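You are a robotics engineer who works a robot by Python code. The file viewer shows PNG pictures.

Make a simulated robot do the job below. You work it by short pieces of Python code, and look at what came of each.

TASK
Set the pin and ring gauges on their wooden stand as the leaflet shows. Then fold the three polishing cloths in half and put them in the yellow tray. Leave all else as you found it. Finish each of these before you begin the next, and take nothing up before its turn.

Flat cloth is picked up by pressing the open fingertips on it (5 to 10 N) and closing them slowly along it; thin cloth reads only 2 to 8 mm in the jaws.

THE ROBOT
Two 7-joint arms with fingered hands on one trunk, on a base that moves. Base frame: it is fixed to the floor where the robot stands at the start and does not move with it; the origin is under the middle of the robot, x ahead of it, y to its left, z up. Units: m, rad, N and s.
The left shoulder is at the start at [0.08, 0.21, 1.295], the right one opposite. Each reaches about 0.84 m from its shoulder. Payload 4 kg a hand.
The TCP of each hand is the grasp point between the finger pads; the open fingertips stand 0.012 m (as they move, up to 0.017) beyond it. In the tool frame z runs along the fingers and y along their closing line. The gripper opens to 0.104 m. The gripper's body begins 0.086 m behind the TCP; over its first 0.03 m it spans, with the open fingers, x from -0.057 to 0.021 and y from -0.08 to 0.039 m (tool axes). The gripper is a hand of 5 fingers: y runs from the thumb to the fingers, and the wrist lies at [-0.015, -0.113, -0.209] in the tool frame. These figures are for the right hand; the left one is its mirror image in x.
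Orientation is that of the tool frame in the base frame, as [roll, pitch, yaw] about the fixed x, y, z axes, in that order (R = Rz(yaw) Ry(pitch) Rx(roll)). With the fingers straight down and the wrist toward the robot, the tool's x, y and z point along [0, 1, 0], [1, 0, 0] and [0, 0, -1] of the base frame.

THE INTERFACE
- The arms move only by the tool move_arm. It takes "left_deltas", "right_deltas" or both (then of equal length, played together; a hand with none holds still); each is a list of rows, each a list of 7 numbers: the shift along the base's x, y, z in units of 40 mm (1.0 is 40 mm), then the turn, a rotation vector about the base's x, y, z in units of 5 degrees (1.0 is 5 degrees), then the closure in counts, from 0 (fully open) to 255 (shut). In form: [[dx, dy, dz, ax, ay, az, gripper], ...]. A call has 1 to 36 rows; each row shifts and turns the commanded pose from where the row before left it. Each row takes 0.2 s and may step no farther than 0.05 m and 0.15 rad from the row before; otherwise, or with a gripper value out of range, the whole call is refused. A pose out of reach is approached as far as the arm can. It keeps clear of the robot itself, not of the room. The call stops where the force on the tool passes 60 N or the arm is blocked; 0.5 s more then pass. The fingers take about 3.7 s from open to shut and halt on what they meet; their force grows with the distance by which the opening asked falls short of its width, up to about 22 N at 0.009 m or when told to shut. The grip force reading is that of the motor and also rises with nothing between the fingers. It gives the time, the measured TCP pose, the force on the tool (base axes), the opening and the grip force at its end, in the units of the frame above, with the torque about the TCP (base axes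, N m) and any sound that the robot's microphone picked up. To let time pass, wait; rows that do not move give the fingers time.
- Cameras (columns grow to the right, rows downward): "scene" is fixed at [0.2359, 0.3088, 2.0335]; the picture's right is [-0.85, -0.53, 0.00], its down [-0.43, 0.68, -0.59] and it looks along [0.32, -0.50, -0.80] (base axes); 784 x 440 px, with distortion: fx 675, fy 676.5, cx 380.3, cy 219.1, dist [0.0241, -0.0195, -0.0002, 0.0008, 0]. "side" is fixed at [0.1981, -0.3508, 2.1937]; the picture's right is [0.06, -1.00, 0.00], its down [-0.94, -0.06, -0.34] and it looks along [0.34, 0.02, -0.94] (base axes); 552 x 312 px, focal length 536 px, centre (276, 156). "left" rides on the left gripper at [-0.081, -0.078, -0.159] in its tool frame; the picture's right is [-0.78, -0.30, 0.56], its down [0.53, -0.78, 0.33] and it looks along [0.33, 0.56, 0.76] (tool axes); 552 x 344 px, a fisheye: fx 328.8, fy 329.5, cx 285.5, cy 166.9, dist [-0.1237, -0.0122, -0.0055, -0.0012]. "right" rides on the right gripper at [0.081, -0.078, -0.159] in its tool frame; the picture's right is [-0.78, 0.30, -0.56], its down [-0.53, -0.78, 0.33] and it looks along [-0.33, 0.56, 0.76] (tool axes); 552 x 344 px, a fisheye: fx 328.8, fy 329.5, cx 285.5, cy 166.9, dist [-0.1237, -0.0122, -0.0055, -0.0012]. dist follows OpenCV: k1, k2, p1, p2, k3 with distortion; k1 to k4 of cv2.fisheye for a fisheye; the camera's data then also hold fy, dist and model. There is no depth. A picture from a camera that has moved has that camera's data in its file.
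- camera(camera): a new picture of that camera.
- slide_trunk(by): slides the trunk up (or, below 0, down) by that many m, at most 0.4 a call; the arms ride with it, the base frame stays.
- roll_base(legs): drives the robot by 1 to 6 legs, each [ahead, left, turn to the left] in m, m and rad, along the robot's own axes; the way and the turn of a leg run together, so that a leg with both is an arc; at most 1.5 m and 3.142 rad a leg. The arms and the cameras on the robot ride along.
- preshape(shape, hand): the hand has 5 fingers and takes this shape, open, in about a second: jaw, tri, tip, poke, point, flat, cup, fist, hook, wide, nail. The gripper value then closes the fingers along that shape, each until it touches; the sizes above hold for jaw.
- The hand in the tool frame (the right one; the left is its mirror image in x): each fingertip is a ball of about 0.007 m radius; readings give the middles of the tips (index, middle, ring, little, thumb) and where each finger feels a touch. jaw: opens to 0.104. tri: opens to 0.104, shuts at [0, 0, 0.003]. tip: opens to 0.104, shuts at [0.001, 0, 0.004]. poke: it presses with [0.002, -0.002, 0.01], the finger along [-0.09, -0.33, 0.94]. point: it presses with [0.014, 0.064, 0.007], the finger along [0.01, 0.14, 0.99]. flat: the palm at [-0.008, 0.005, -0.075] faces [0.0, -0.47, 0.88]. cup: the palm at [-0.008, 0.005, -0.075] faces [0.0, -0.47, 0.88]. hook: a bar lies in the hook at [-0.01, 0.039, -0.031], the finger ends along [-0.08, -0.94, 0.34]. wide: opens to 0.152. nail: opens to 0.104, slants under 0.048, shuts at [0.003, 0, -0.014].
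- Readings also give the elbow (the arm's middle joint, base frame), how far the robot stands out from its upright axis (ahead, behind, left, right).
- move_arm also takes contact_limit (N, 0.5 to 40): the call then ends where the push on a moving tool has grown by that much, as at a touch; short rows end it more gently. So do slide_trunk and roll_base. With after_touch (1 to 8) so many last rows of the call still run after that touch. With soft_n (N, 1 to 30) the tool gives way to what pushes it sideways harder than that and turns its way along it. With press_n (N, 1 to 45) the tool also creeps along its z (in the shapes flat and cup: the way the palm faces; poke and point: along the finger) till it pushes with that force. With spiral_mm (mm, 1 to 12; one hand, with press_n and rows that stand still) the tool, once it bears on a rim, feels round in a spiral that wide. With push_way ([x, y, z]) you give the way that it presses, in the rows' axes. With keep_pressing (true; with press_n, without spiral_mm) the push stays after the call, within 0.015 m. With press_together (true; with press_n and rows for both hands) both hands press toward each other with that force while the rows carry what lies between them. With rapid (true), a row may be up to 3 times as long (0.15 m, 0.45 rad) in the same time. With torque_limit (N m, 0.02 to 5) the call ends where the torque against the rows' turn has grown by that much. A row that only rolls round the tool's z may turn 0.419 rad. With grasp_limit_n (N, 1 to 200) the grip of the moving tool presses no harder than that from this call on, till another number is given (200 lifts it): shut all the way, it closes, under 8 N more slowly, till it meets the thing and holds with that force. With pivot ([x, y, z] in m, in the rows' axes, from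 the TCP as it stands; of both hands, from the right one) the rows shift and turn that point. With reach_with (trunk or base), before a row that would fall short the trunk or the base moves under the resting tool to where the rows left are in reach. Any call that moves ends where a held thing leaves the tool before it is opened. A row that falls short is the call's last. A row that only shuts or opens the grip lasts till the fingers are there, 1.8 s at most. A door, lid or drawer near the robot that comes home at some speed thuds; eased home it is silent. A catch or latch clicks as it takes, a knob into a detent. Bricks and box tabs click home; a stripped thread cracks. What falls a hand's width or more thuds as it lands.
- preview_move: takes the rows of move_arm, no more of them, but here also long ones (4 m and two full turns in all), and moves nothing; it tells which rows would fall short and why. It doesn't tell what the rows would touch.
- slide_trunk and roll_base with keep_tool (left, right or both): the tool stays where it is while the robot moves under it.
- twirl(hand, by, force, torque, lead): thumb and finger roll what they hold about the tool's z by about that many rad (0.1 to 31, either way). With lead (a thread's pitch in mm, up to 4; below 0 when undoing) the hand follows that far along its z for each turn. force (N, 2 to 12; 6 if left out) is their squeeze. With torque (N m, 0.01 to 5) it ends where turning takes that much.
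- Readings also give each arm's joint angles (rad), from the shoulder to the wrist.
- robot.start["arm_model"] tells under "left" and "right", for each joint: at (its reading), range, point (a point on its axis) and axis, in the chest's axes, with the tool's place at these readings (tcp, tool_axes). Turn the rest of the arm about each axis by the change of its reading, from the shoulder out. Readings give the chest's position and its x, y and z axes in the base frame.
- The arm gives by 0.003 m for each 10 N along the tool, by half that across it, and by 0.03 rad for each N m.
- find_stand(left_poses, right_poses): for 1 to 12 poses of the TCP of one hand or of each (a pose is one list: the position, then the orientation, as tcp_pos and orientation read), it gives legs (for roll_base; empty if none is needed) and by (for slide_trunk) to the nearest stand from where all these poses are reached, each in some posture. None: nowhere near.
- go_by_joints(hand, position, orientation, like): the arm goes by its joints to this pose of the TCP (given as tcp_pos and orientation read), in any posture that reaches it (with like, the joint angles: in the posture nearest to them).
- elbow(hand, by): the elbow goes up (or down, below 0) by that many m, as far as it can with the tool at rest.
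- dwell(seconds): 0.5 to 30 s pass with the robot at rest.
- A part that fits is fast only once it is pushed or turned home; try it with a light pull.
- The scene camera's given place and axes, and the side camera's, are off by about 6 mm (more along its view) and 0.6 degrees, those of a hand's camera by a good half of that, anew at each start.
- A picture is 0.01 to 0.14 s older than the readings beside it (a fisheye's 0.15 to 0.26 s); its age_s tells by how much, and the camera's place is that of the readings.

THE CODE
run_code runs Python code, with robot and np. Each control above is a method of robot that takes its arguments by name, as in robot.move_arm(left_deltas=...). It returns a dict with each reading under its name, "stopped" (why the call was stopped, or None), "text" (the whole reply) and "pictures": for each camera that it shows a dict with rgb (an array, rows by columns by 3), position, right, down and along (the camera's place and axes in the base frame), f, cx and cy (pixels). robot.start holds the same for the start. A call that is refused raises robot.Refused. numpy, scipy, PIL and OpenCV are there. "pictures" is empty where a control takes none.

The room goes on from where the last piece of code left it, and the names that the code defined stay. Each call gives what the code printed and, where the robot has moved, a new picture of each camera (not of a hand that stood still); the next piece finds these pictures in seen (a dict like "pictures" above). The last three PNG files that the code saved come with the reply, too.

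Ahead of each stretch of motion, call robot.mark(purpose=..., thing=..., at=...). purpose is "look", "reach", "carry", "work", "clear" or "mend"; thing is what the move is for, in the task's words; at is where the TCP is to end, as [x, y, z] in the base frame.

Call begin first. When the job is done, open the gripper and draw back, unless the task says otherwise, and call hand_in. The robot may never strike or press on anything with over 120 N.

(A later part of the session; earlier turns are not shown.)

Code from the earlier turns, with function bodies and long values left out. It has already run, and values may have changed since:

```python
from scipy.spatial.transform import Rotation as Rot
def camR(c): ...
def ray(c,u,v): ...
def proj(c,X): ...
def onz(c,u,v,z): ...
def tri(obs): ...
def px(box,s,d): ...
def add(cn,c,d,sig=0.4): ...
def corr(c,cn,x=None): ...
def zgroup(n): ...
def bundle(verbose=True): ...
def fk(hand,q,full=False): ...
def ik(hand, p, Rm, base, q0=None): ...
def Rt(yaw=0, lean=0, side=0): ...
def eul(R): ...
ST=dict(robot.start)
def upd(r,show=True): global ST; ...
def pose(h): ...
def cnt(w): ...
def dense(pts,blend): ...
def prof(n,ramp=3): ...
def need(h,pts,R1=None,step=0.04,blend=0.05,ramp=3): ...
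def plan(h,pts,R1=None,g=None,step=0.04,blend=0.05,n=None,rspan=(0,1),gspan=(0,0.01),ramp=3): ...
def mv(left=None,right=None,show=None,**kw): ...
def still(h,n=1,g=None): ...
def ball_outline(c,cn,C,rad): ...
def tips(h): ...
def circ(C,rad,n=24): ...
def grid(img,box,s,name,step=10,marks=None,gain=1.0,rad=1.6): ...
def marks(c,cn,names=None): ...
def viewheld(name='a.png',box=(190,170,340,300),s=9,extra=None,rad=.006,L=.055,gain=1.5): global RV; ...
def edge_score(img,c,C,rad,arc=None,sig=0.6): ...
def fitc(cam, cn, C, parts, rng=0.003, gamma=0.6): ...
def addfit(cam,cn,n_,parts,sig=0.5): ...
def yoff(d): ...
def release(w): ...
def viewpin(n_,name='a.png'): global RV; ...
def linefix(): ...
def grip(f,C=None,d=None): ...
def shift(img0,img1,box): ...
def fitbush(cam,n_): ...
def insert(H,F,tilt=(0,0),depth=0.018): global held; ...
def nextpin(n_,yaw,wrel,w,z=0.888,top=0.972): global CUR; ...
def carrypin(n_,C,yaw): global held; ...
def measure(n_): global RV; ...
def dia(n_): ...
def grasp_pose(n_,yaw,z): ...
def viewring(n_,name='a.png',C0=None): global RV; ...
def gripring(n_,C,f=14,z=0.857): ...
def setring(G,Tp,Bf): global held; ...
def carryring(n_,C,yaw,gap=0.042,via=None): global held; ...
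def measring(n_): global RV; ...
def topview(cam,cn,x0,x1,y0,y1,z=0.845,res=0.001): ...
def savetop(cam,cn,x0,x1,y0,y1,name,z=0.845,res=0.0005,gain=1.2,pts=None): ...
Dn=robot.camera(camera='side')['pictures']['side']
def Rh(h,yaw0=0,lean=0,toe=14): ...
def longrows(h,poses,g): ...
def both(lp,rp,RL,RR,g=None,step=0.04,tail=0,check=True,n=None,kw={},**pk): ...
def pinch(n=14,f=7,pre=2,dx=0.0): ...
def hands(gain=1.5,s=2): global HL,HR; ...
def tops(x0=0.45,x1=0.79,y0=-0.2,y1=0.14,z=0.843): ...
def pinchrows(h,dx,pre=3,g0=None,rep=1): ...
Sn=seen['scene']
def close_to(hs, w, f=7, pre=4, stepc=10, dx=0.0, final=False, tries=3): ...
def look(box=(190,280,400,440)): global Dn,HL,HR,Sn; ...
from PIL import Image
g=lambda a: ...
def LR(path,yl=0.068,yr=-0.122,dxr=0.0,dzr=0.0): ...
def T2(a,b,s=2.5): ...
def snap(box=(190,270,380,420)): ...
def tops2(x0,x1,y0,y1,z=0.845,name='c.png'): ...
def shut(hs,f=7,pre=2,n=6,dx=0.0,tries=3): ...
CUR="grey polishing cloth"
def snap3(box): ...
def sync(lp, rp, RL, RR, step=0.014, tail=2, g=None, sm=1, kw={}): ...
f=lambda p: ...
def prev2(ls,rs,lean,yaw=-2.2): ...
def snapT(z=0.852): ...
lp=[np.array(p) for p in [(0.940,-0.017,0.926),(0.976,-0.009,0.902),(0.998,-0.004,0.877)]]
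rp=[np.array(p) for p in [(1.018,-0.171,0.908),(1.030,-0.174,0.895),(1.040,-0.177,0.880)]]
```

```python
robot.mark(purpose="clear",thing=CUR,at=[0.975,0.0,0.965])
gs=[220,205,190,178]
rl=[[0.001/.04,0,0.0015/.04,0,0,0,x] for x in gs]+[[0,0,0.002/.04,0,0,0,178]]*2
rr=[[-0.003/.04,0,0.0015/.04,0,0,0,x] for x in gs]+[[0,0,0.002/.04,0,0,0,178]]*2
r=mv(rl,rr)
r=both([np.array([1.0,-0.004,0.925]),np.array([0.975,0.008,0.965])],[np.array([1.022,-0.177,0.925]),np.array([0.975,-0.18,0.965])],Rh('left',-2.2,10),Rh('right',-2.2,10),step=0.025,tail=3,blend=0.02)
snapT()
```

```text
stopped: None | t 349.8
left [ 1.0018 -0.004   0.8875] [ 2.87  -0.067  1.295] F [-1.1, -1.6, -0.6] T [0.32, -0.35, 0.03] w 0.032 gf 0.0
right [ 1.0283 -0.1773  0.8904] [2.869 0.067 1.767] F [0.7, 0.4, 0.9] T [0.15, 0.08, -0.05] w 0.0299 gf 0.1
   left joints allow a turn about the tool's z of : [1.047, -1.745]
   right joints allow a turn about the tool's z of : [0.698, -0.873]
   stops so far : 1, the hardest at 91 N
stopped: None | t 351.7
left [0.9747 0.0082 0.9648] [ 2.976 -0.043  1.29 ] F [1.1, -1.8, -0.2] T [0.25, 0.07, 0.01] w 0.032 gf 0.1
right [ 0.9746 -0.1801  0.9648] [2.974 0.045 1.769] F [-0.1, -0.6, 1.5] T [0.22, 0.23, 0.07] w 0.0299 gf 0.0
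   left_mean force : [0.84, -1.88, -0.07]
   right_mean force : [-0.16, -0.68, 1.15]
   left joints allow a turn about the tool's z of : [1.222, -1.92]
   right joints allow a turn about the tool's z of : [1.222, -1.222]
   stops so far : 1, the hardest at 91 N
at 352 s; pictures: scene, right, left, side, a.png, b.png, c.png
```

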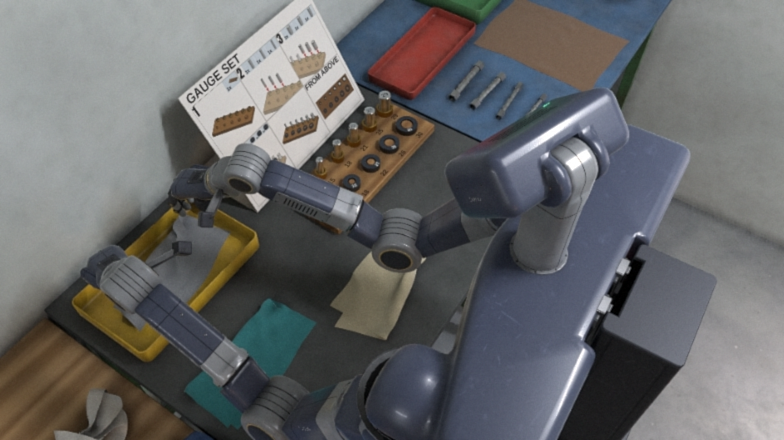

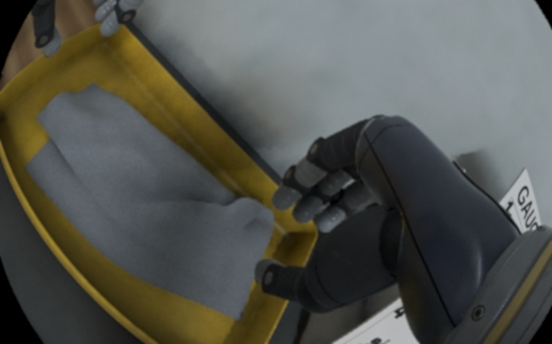

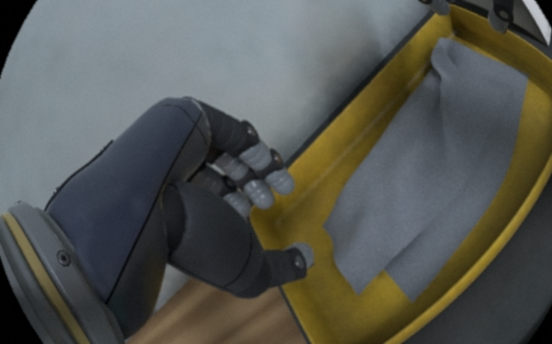

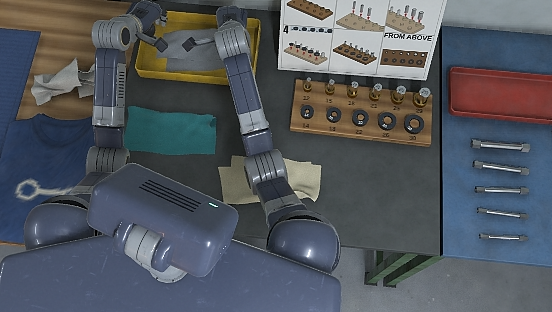

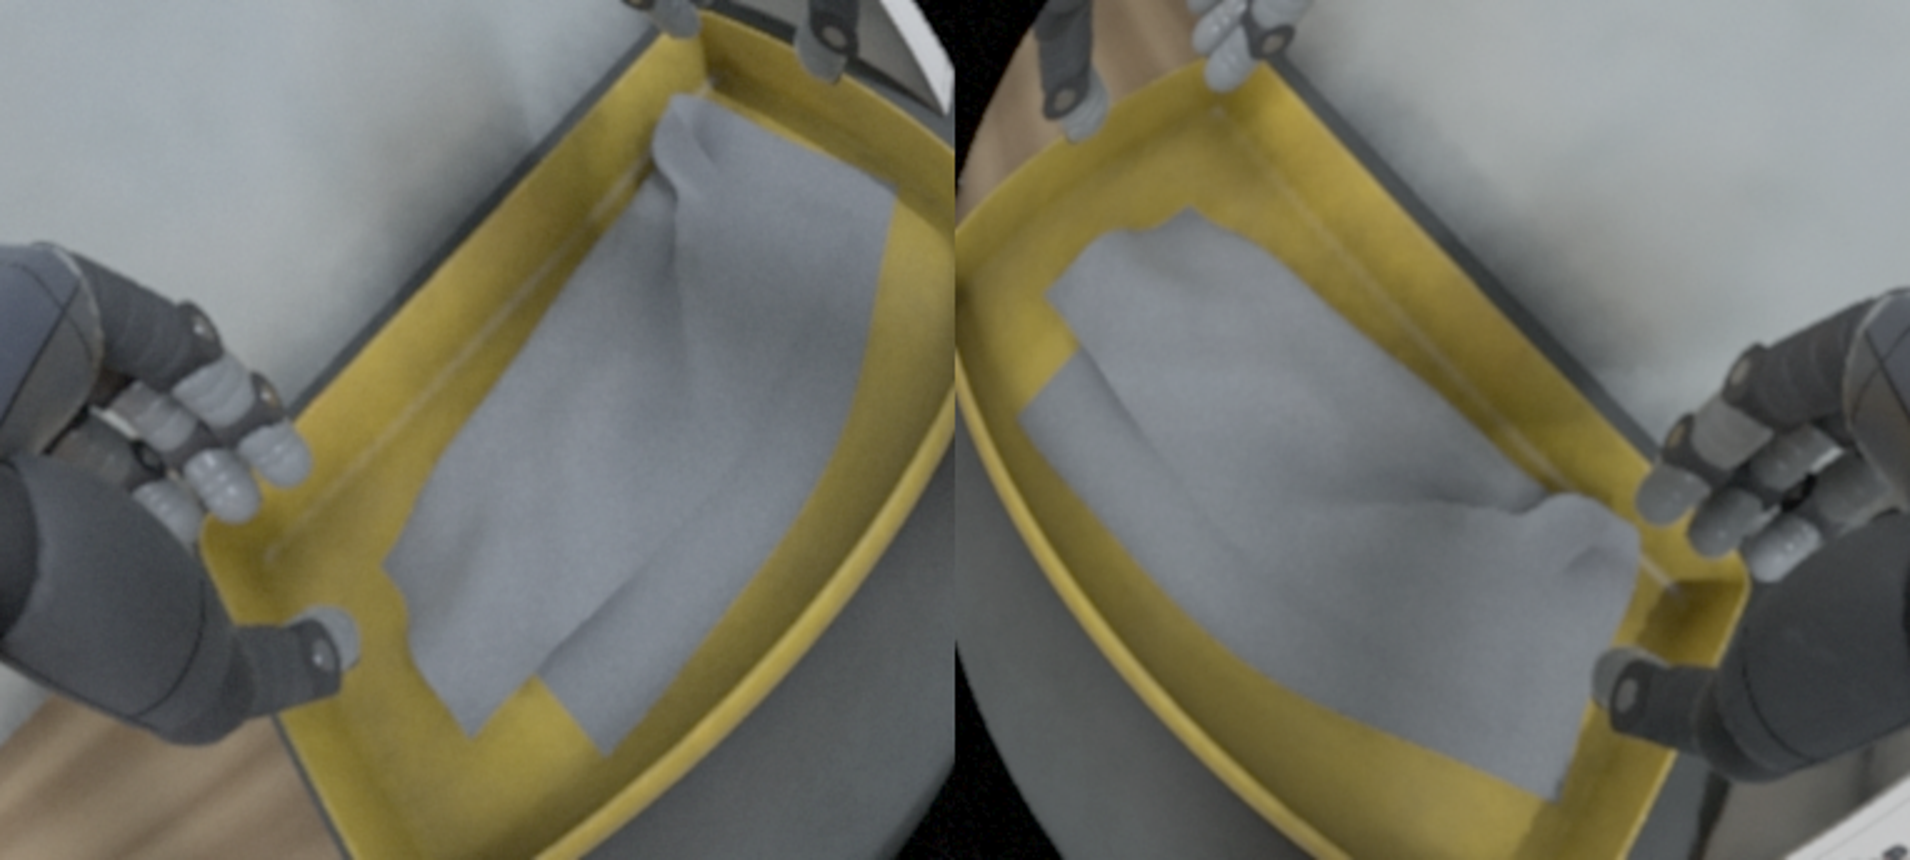

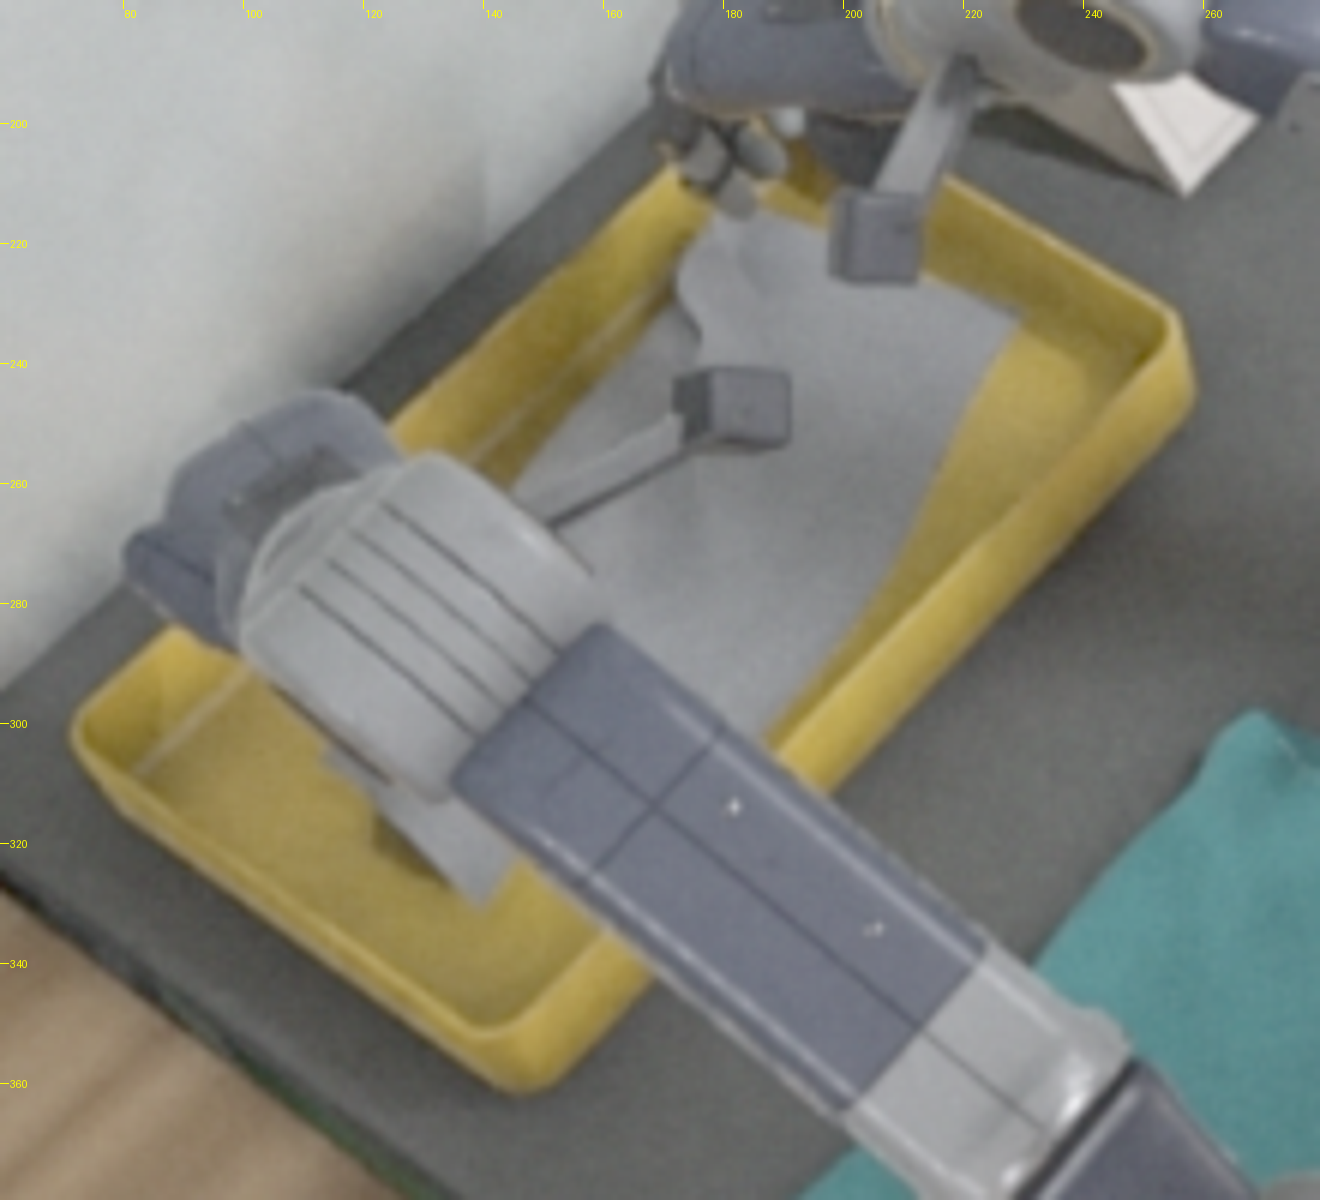

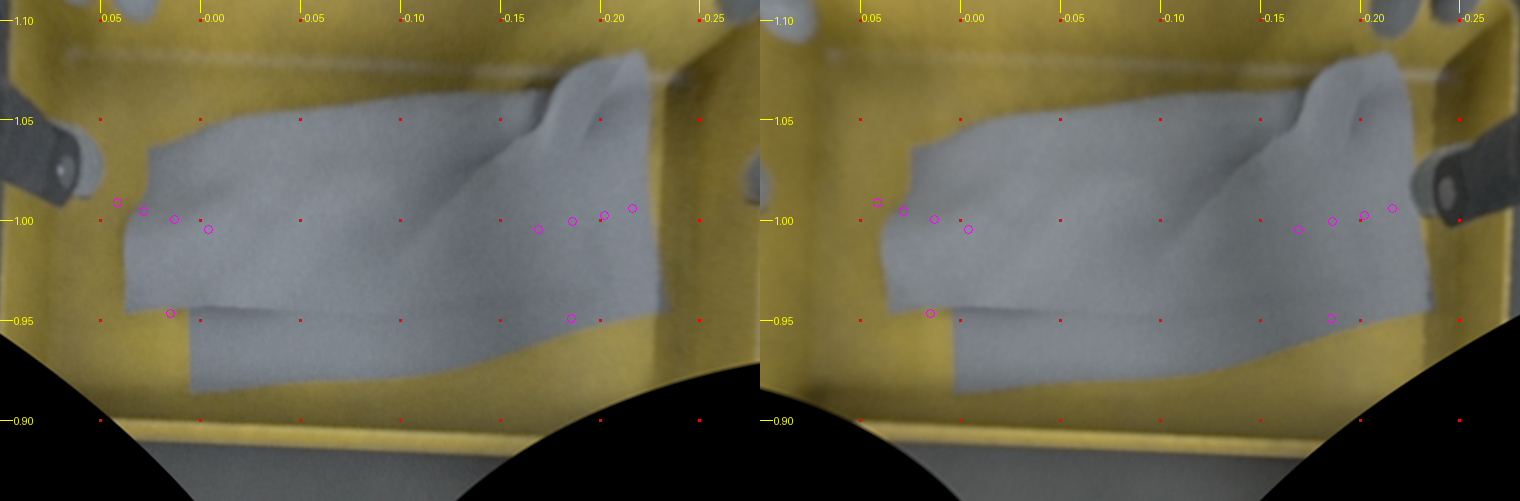

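```python
import inspect
look()
Image.fromarray(g(Sn['rgb'])).resize((1568,880),Image.BICUBIC).save('a.png')
Image.fromarray(g(Dn['rgb'])).resize((1656,936),Image.BICUBIC).save('b.png')
tops2(0.86,1.11,-0.28,0.10,z=0.852)
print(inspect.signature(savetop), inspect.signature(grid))
```

```text
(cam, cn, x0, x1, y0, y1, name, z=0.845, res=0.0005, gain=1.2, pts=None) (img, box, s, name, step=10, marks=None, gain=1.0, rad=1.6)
at 352 s; pictures: a.png, b.png, c.png
```

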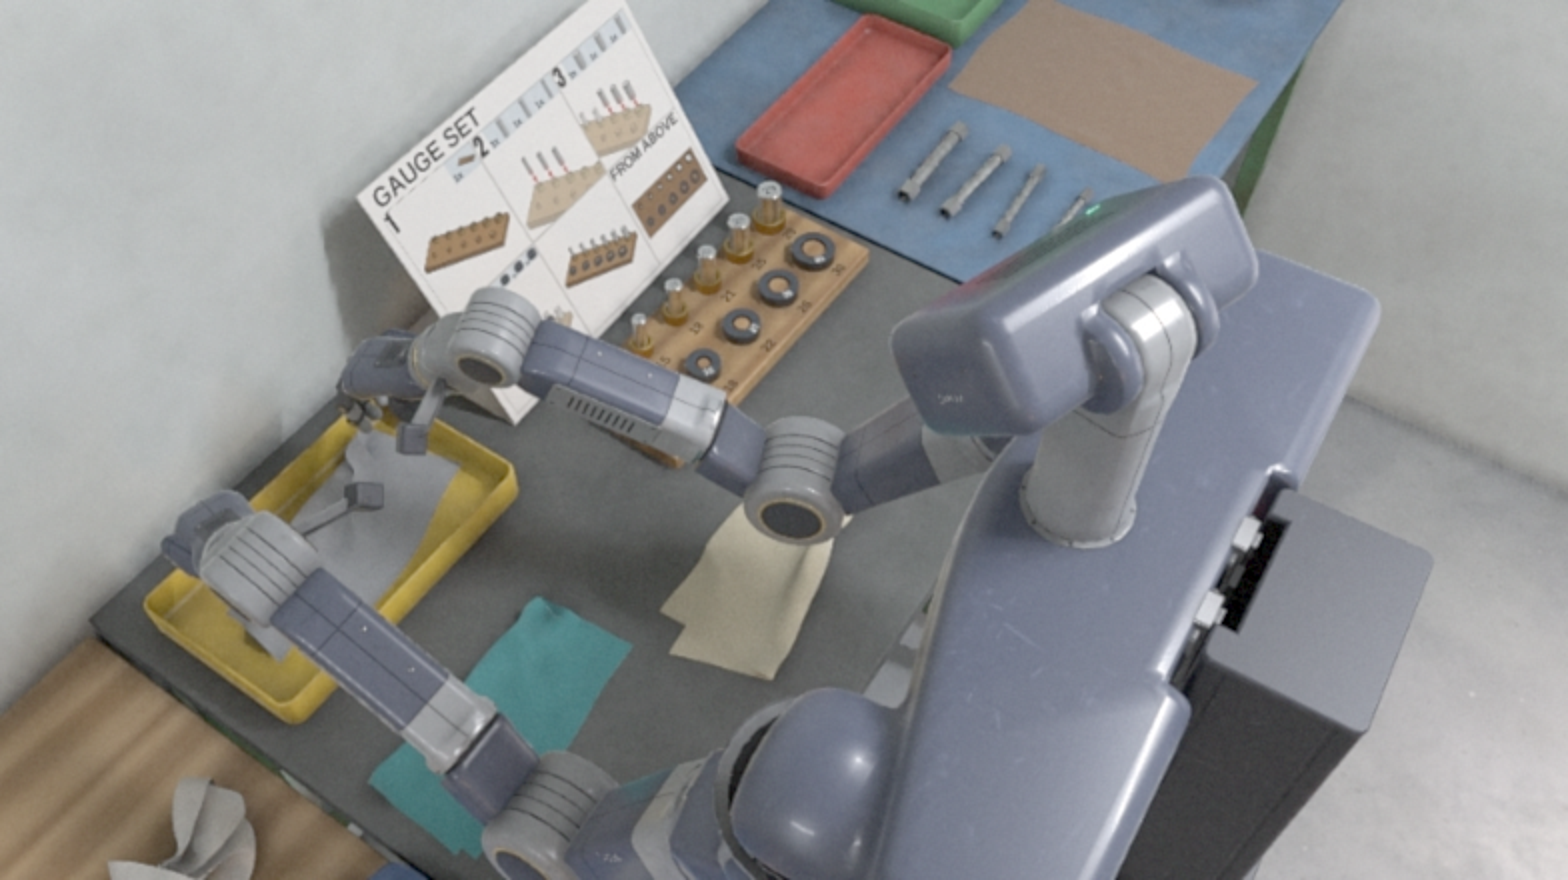

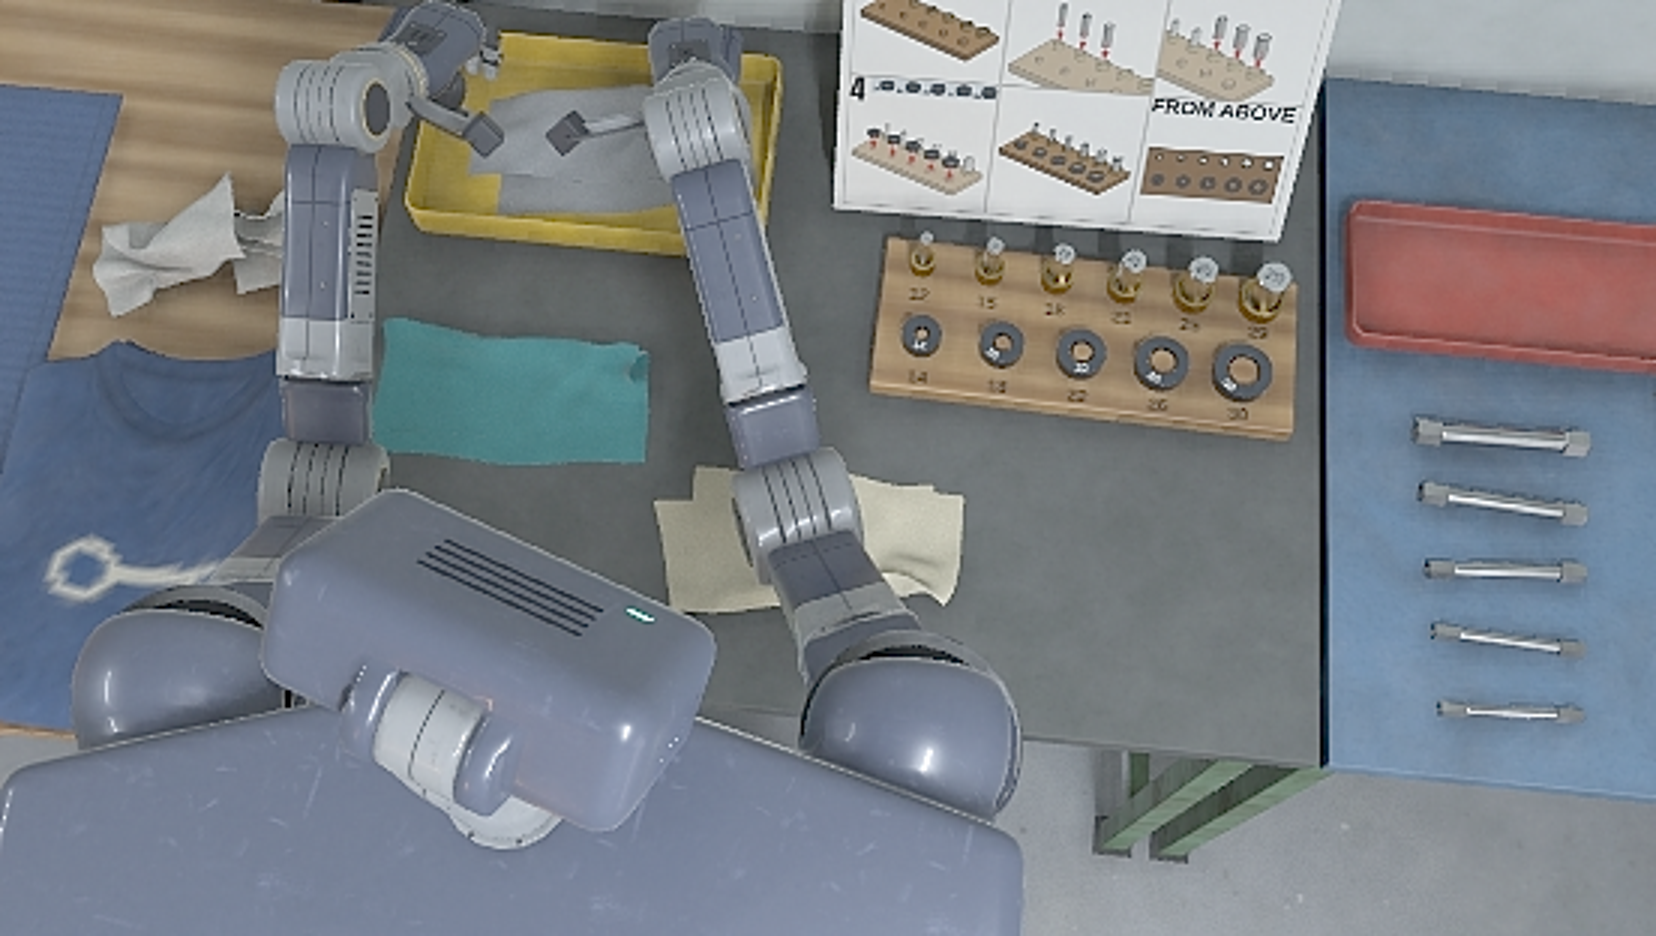

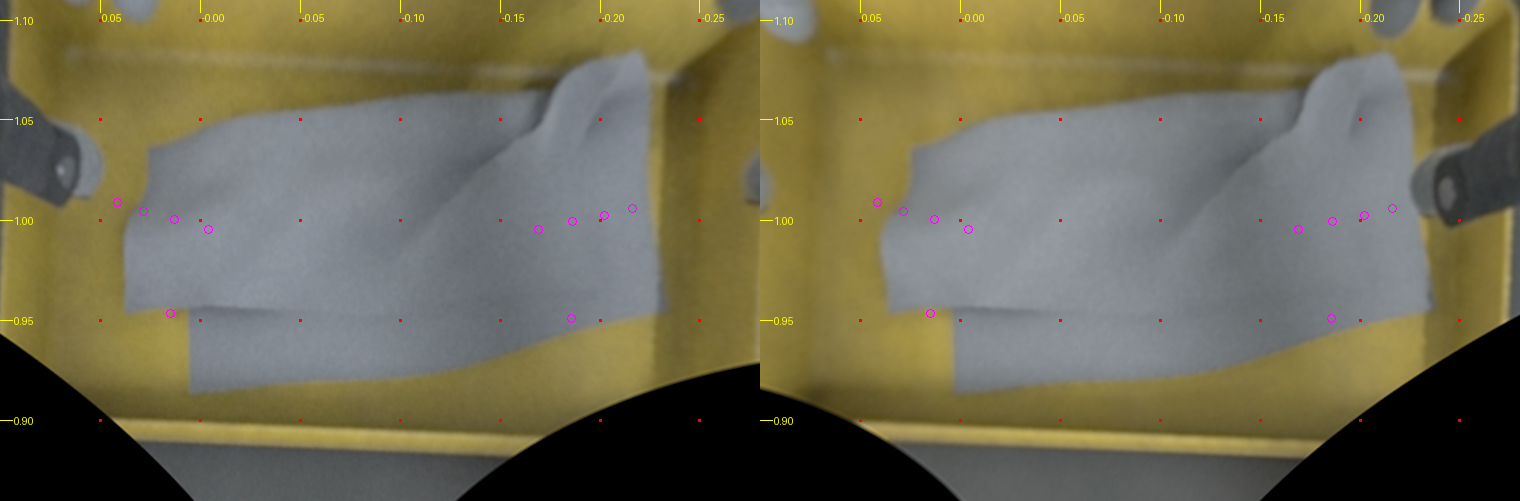

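```python
snap3((60,180,280,380))
print(np.round(tips('left'),3)); print(np.round(tips('right'),3))
```

```text
[[ 0.995 -0.004  0.964]
 [ 1.     0.013  0.965]
 [ 1.004  0.028  0.97 ]
 [ 1.009  0.041  0.983]
 [ 0.953  0.015  0.958]]
[[ 0.995 -0.169  0.964]
 [ 0.999 -0.186  0.965]
 [ 1.002 -0.202  0.969]
 [ 1.006 -0.216  0.983]
 [ 0.951 -0.186  0.958]]
at 352 s; pictures: a.png, b.png, c.png
```

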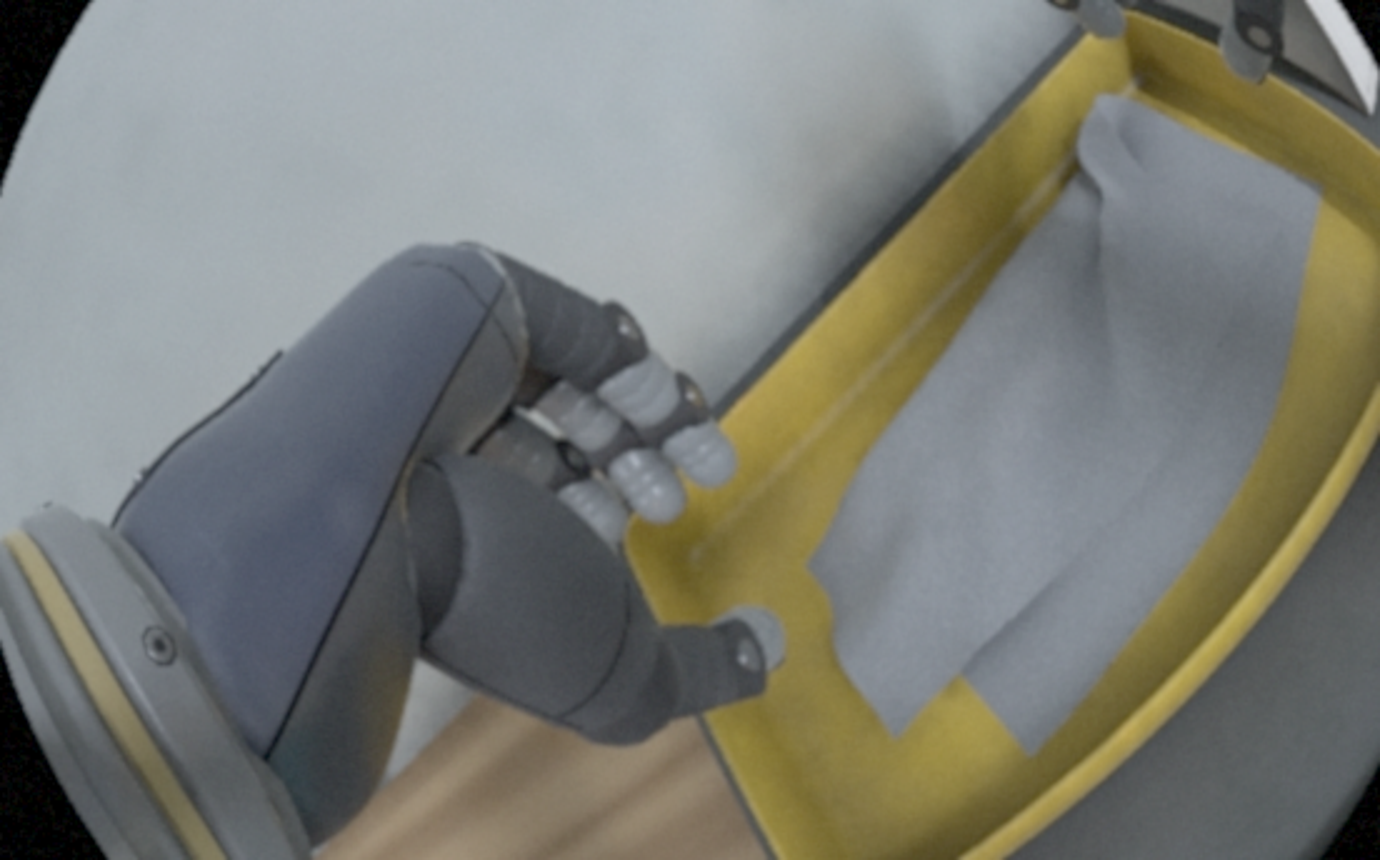

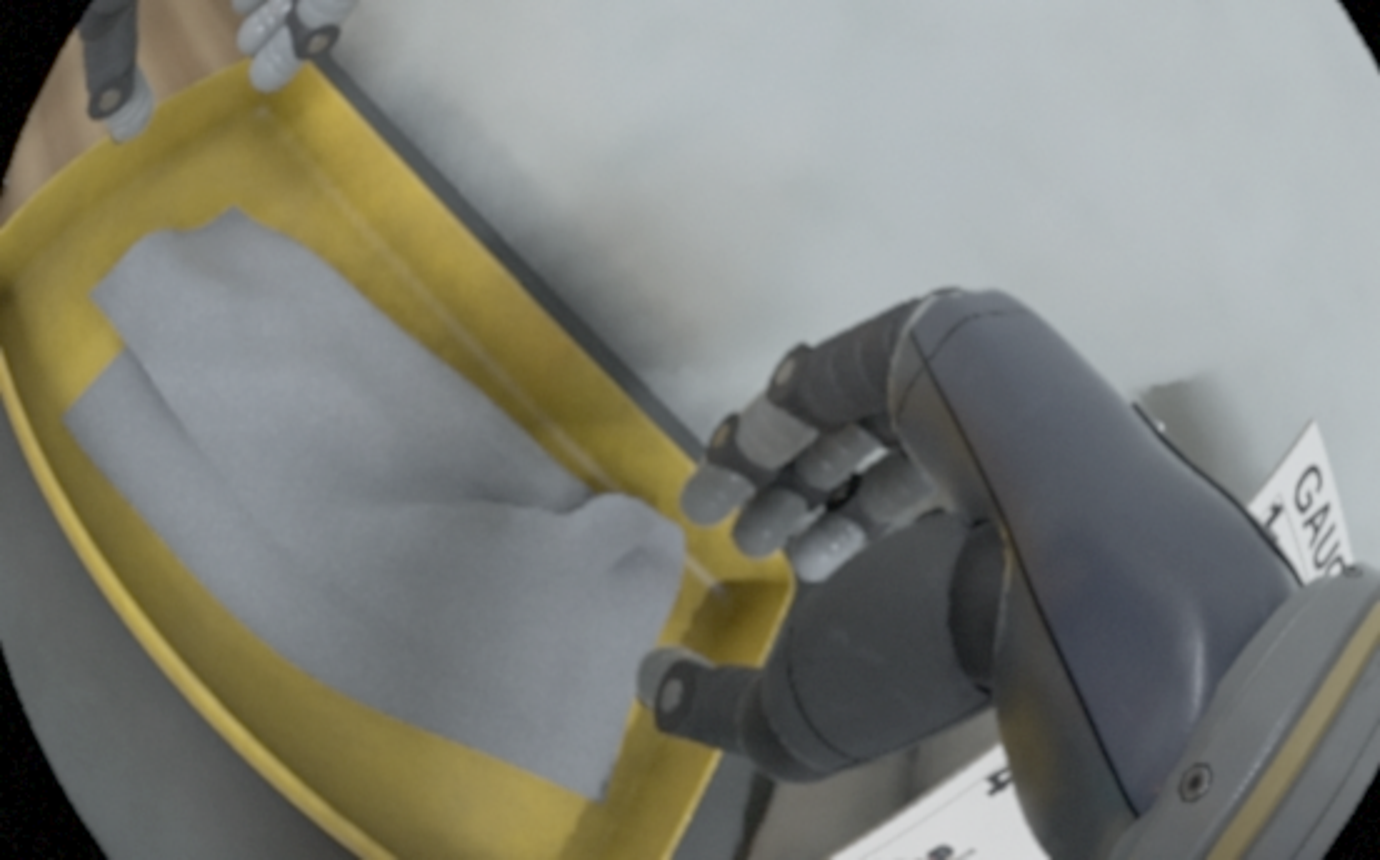

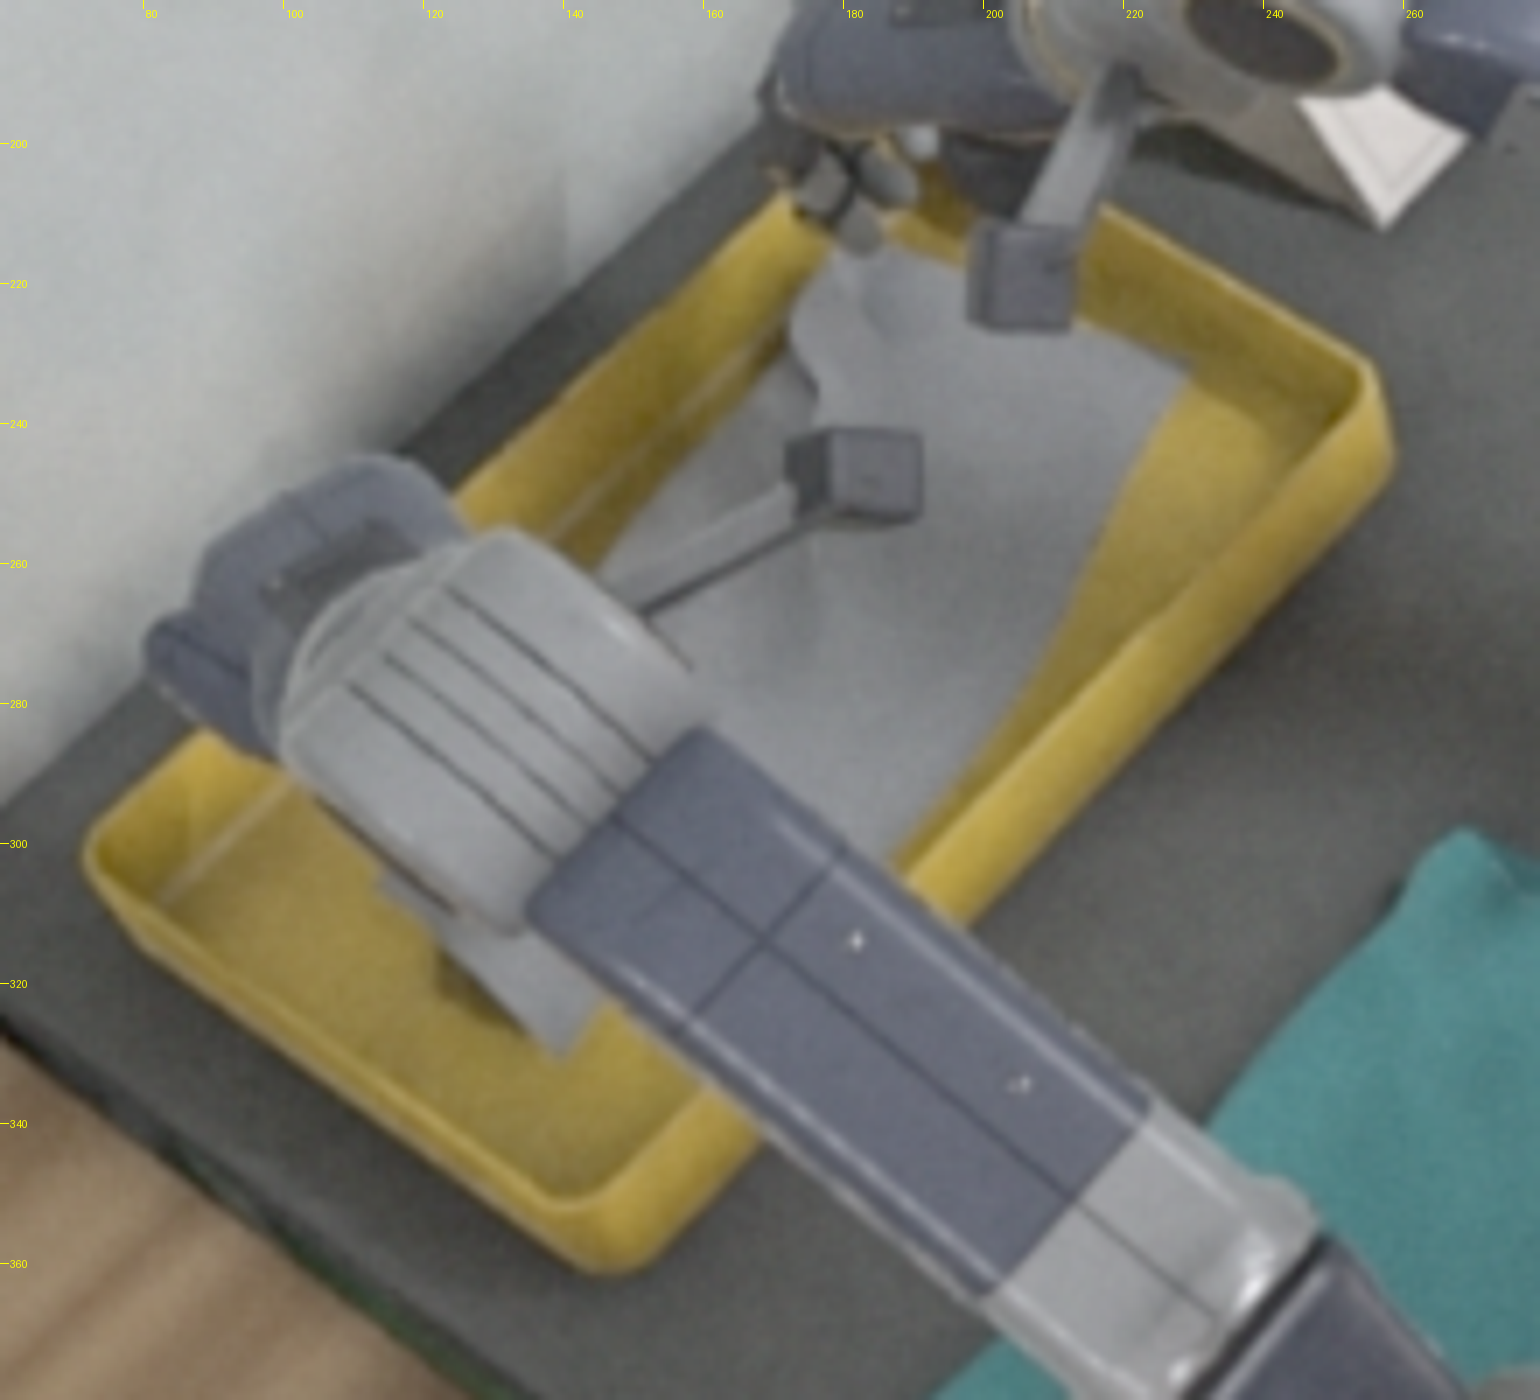

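```python
for nm,a,b in [('NL',(897,737),(90,295)),('FL',(1033,755),(64,418)),('hump',(838,645),(160,230)),('hump2',(832,605),(198,229)),('foldtip',(808,568),(235,208)),('cross',(963,677),(124,347)),('FR',(1322,195),(603,802)),('farR',(1100,97),(682,530))]:
    print(nm,T2(a,b))
grid(HL['rgb'],(300,200,440,320),9,'a.png',gain=2.0,step=20)
grid(HR['rgb'],(10,70,150,200),9,'b.png',gain=2.0,step=20)
```

```text
NL (array([0.957 , 0.0393, 0.844 ]), array([0.04, 0.  ]))
FL (array([0.9161, 0.0058, 0.8431]), array([0.53, 0.53]))
hump (array([0.9938, 0.0318, 0.8609]), array([0.28, 0.3 ]))
hump2 (array([1.0194, 0.0297, 0.8437]), array([0.15, 0.18]))
foldtip (array([1.0451, 0.0303, 0.8379]), array([0.33, 0.34]))
cross (array([0.9569, 0.0074, 0.845 ]), array([0.45, 0.46]))
FR (array([ 0.9673, -0.2531,  0.8205]), array([0.78, 0.87]))
farR (array([ 1.0689, -0.2077,  0.8674]), array([0.58, 0.62]))
at 352 s; pictures: a.png, b.png
```

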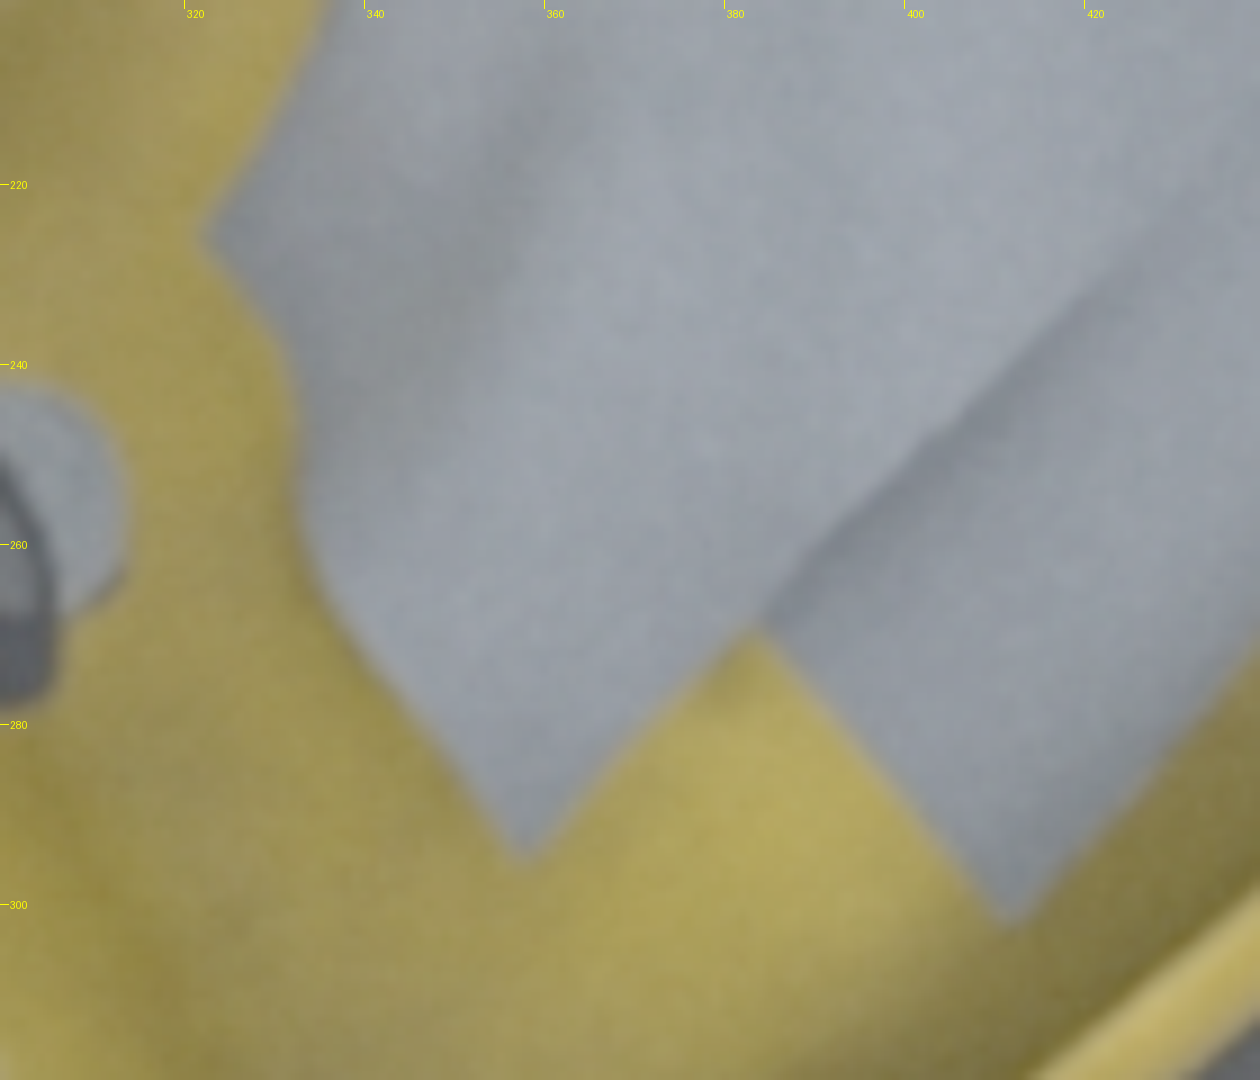

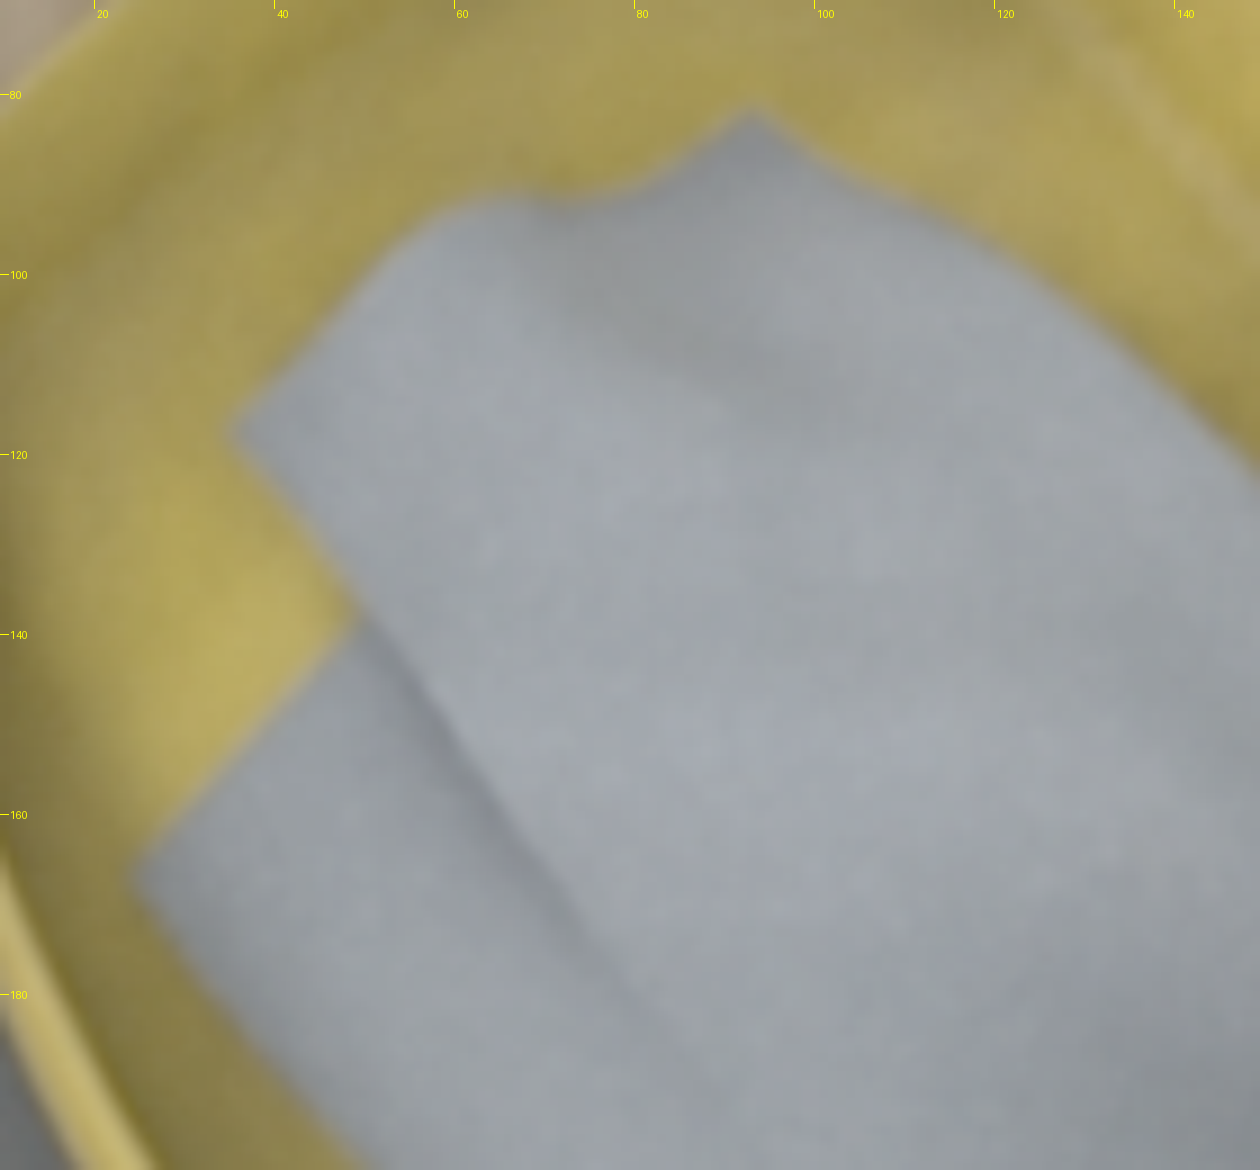

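```python
print('IP joint',T2((747,657),(110,99)))
print('thumb tip',T2((752,637),(128,112)), tips('left')[4])
print('idx DIP',T2((692,395),(318,42)))
print('idx tip',T2((706,458),(272,68)), tips('left')[0])
# tray rim on the left and near side
for nm,px in [('rimL1',(632,540)),('rimL2',(700,715)),('rimL3',(770,855))]:
    print(nm, onz(corr(HL,'left'),*f(px),0.888) if False else '')
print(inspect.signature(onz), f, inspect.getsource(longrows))
print(np.array(ST['left_fingertips']))
```

```text
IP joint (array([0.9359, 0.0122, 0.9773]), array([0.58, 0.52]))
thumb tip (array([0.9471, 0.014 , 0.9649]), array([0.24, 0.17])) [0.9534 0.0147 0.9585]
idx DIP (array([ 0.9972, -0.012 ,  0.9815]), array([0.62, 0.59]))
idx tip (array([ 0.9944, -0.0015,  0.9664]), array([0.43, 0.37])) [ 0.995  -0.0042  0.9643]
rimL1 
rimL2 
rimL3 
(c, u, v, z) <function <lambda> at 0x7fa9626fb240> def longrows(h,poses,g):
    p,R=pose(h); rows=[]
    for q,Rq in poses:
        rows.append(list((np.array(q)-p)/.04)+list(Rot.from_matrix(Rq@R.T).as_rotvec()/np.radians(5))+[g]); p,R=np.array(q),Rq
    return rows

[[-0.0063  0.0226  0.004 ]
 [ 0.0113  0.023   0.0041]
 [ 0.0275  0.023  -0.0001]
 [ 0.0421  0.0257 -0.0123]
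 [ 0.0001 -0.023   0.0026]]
at 352 s; pictures: none, as the robot has not moved
```

```python
RLm=Rot.from_euler('x',6,degrees=True).as_matrix()@Rh('left',-2.2,17)
th=np.array([0,-0.0285,0.0026])
tgt=np.array([0.995,0.025,0.857])-RLm@th
print(tgt)
ft=np.array([[-0.0063,0.028,0.004],[0.0113,0.0285,0.0041],[0.0275,0.0285,0],[0.0421,0.031,-0.013],[0.058,0.035,-0.035]])
print(np.round(tgt+ft@RLm.T,3))
rows=plan('left',[tgt+[-0.004,-0.003,0.05],tgt+[0,0,0.016]],RLm,g=cnt(0.042),step=0.025,blend=0.03,rspan=(0,0.7))
print(len(rows), robot.preview_move(left_deltas=rows+[[0,0,-0.4,0,0,0,152],[-1.2,-0.3,0,0,0,0,152]])['text'][:400])
```

```text
[1.0204 0.0161 0.8667]
[[1.046 0.002 0.869]
 [1.051 0.018 0.872]
 [1.054 0.033 0.879]
 [1.056 0.045 0.894]
 [1.058 0.057 0.919]]
6 every row is in reach
left fingertips at the last pose, as now bent (base frame): [[0.993, -0.008, 0.868], [0.998, 0.008, 0.871], [1.001, 0.023, 0.877], [1.003, 0.035, 0.892], [0.953, 0.011, 0.858]]
at 352 s; pictures: scene, side
```

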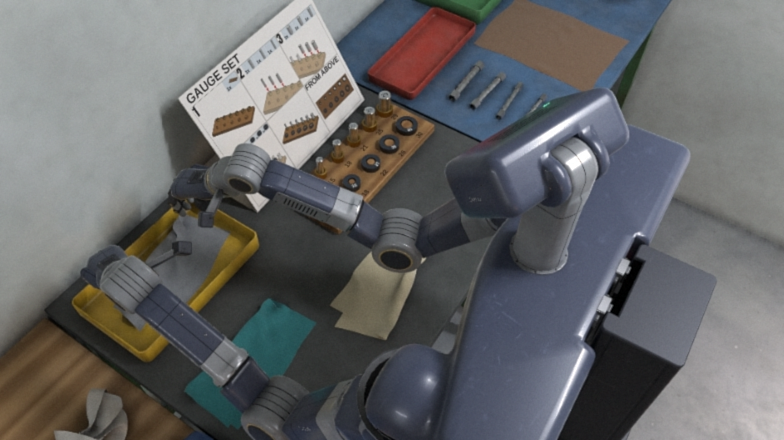

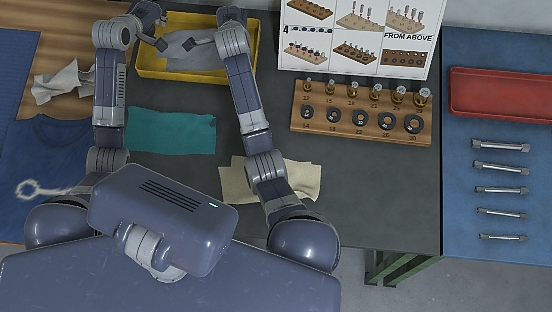

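```python
robot.mark(purpose='mend',thing='grey polishing cloth',at=list(np.round(tgt,3)))
mv(left=rows)
r=mv(left=[[0,0,-0.1,0,0,0,152]]*5,contact_limit=5)
print(np.round(tips('left'),4), ST.get('left_finger_touch'), [k for k in ST if 'touch' in k])
snapT()
```

```text
stopped: None | t 353.4
left [1.0207 0.0151 0.8829] [ 2.878 -0.169  1.3  ] F [-0.1, -2.5, 0.5] T [0.25, -0.11, 0.31] w 0.0421 gf 0.0
   left joints allow a turn about the tool's z of : [0.873, -1.571]
   stops so far : 1, the hardest at 91 N
stopped: None | t 354.8
left [1.0205 0.0156 0.8639] [ 2.88  -0.169  1.3  ] F [-0.2, -2.1, 3.1] T [0.4, 0.11, 0.34] w 0.0422 gf 0.1
   left_touch : [None, None, None, None, [-0.0039, -0.0324, 0.0124]]
   left joints allow a turn about the tool's z of : [0.873, -1.571]
   stops so far : 1, the hardest at 91 N
[[1.0464 0.0022 0.8663]
 [1.0503 0.0178 0.8691]
 [1.0533 0.0324 0.8758]
 [1.0566 0.0455 0.89  ]
 [0.995  0.0248 0.8538]] None ['right_touch', 'left_touch']
at 355 s; pictures: scene, left, side, a.png, b.png, c.png
```

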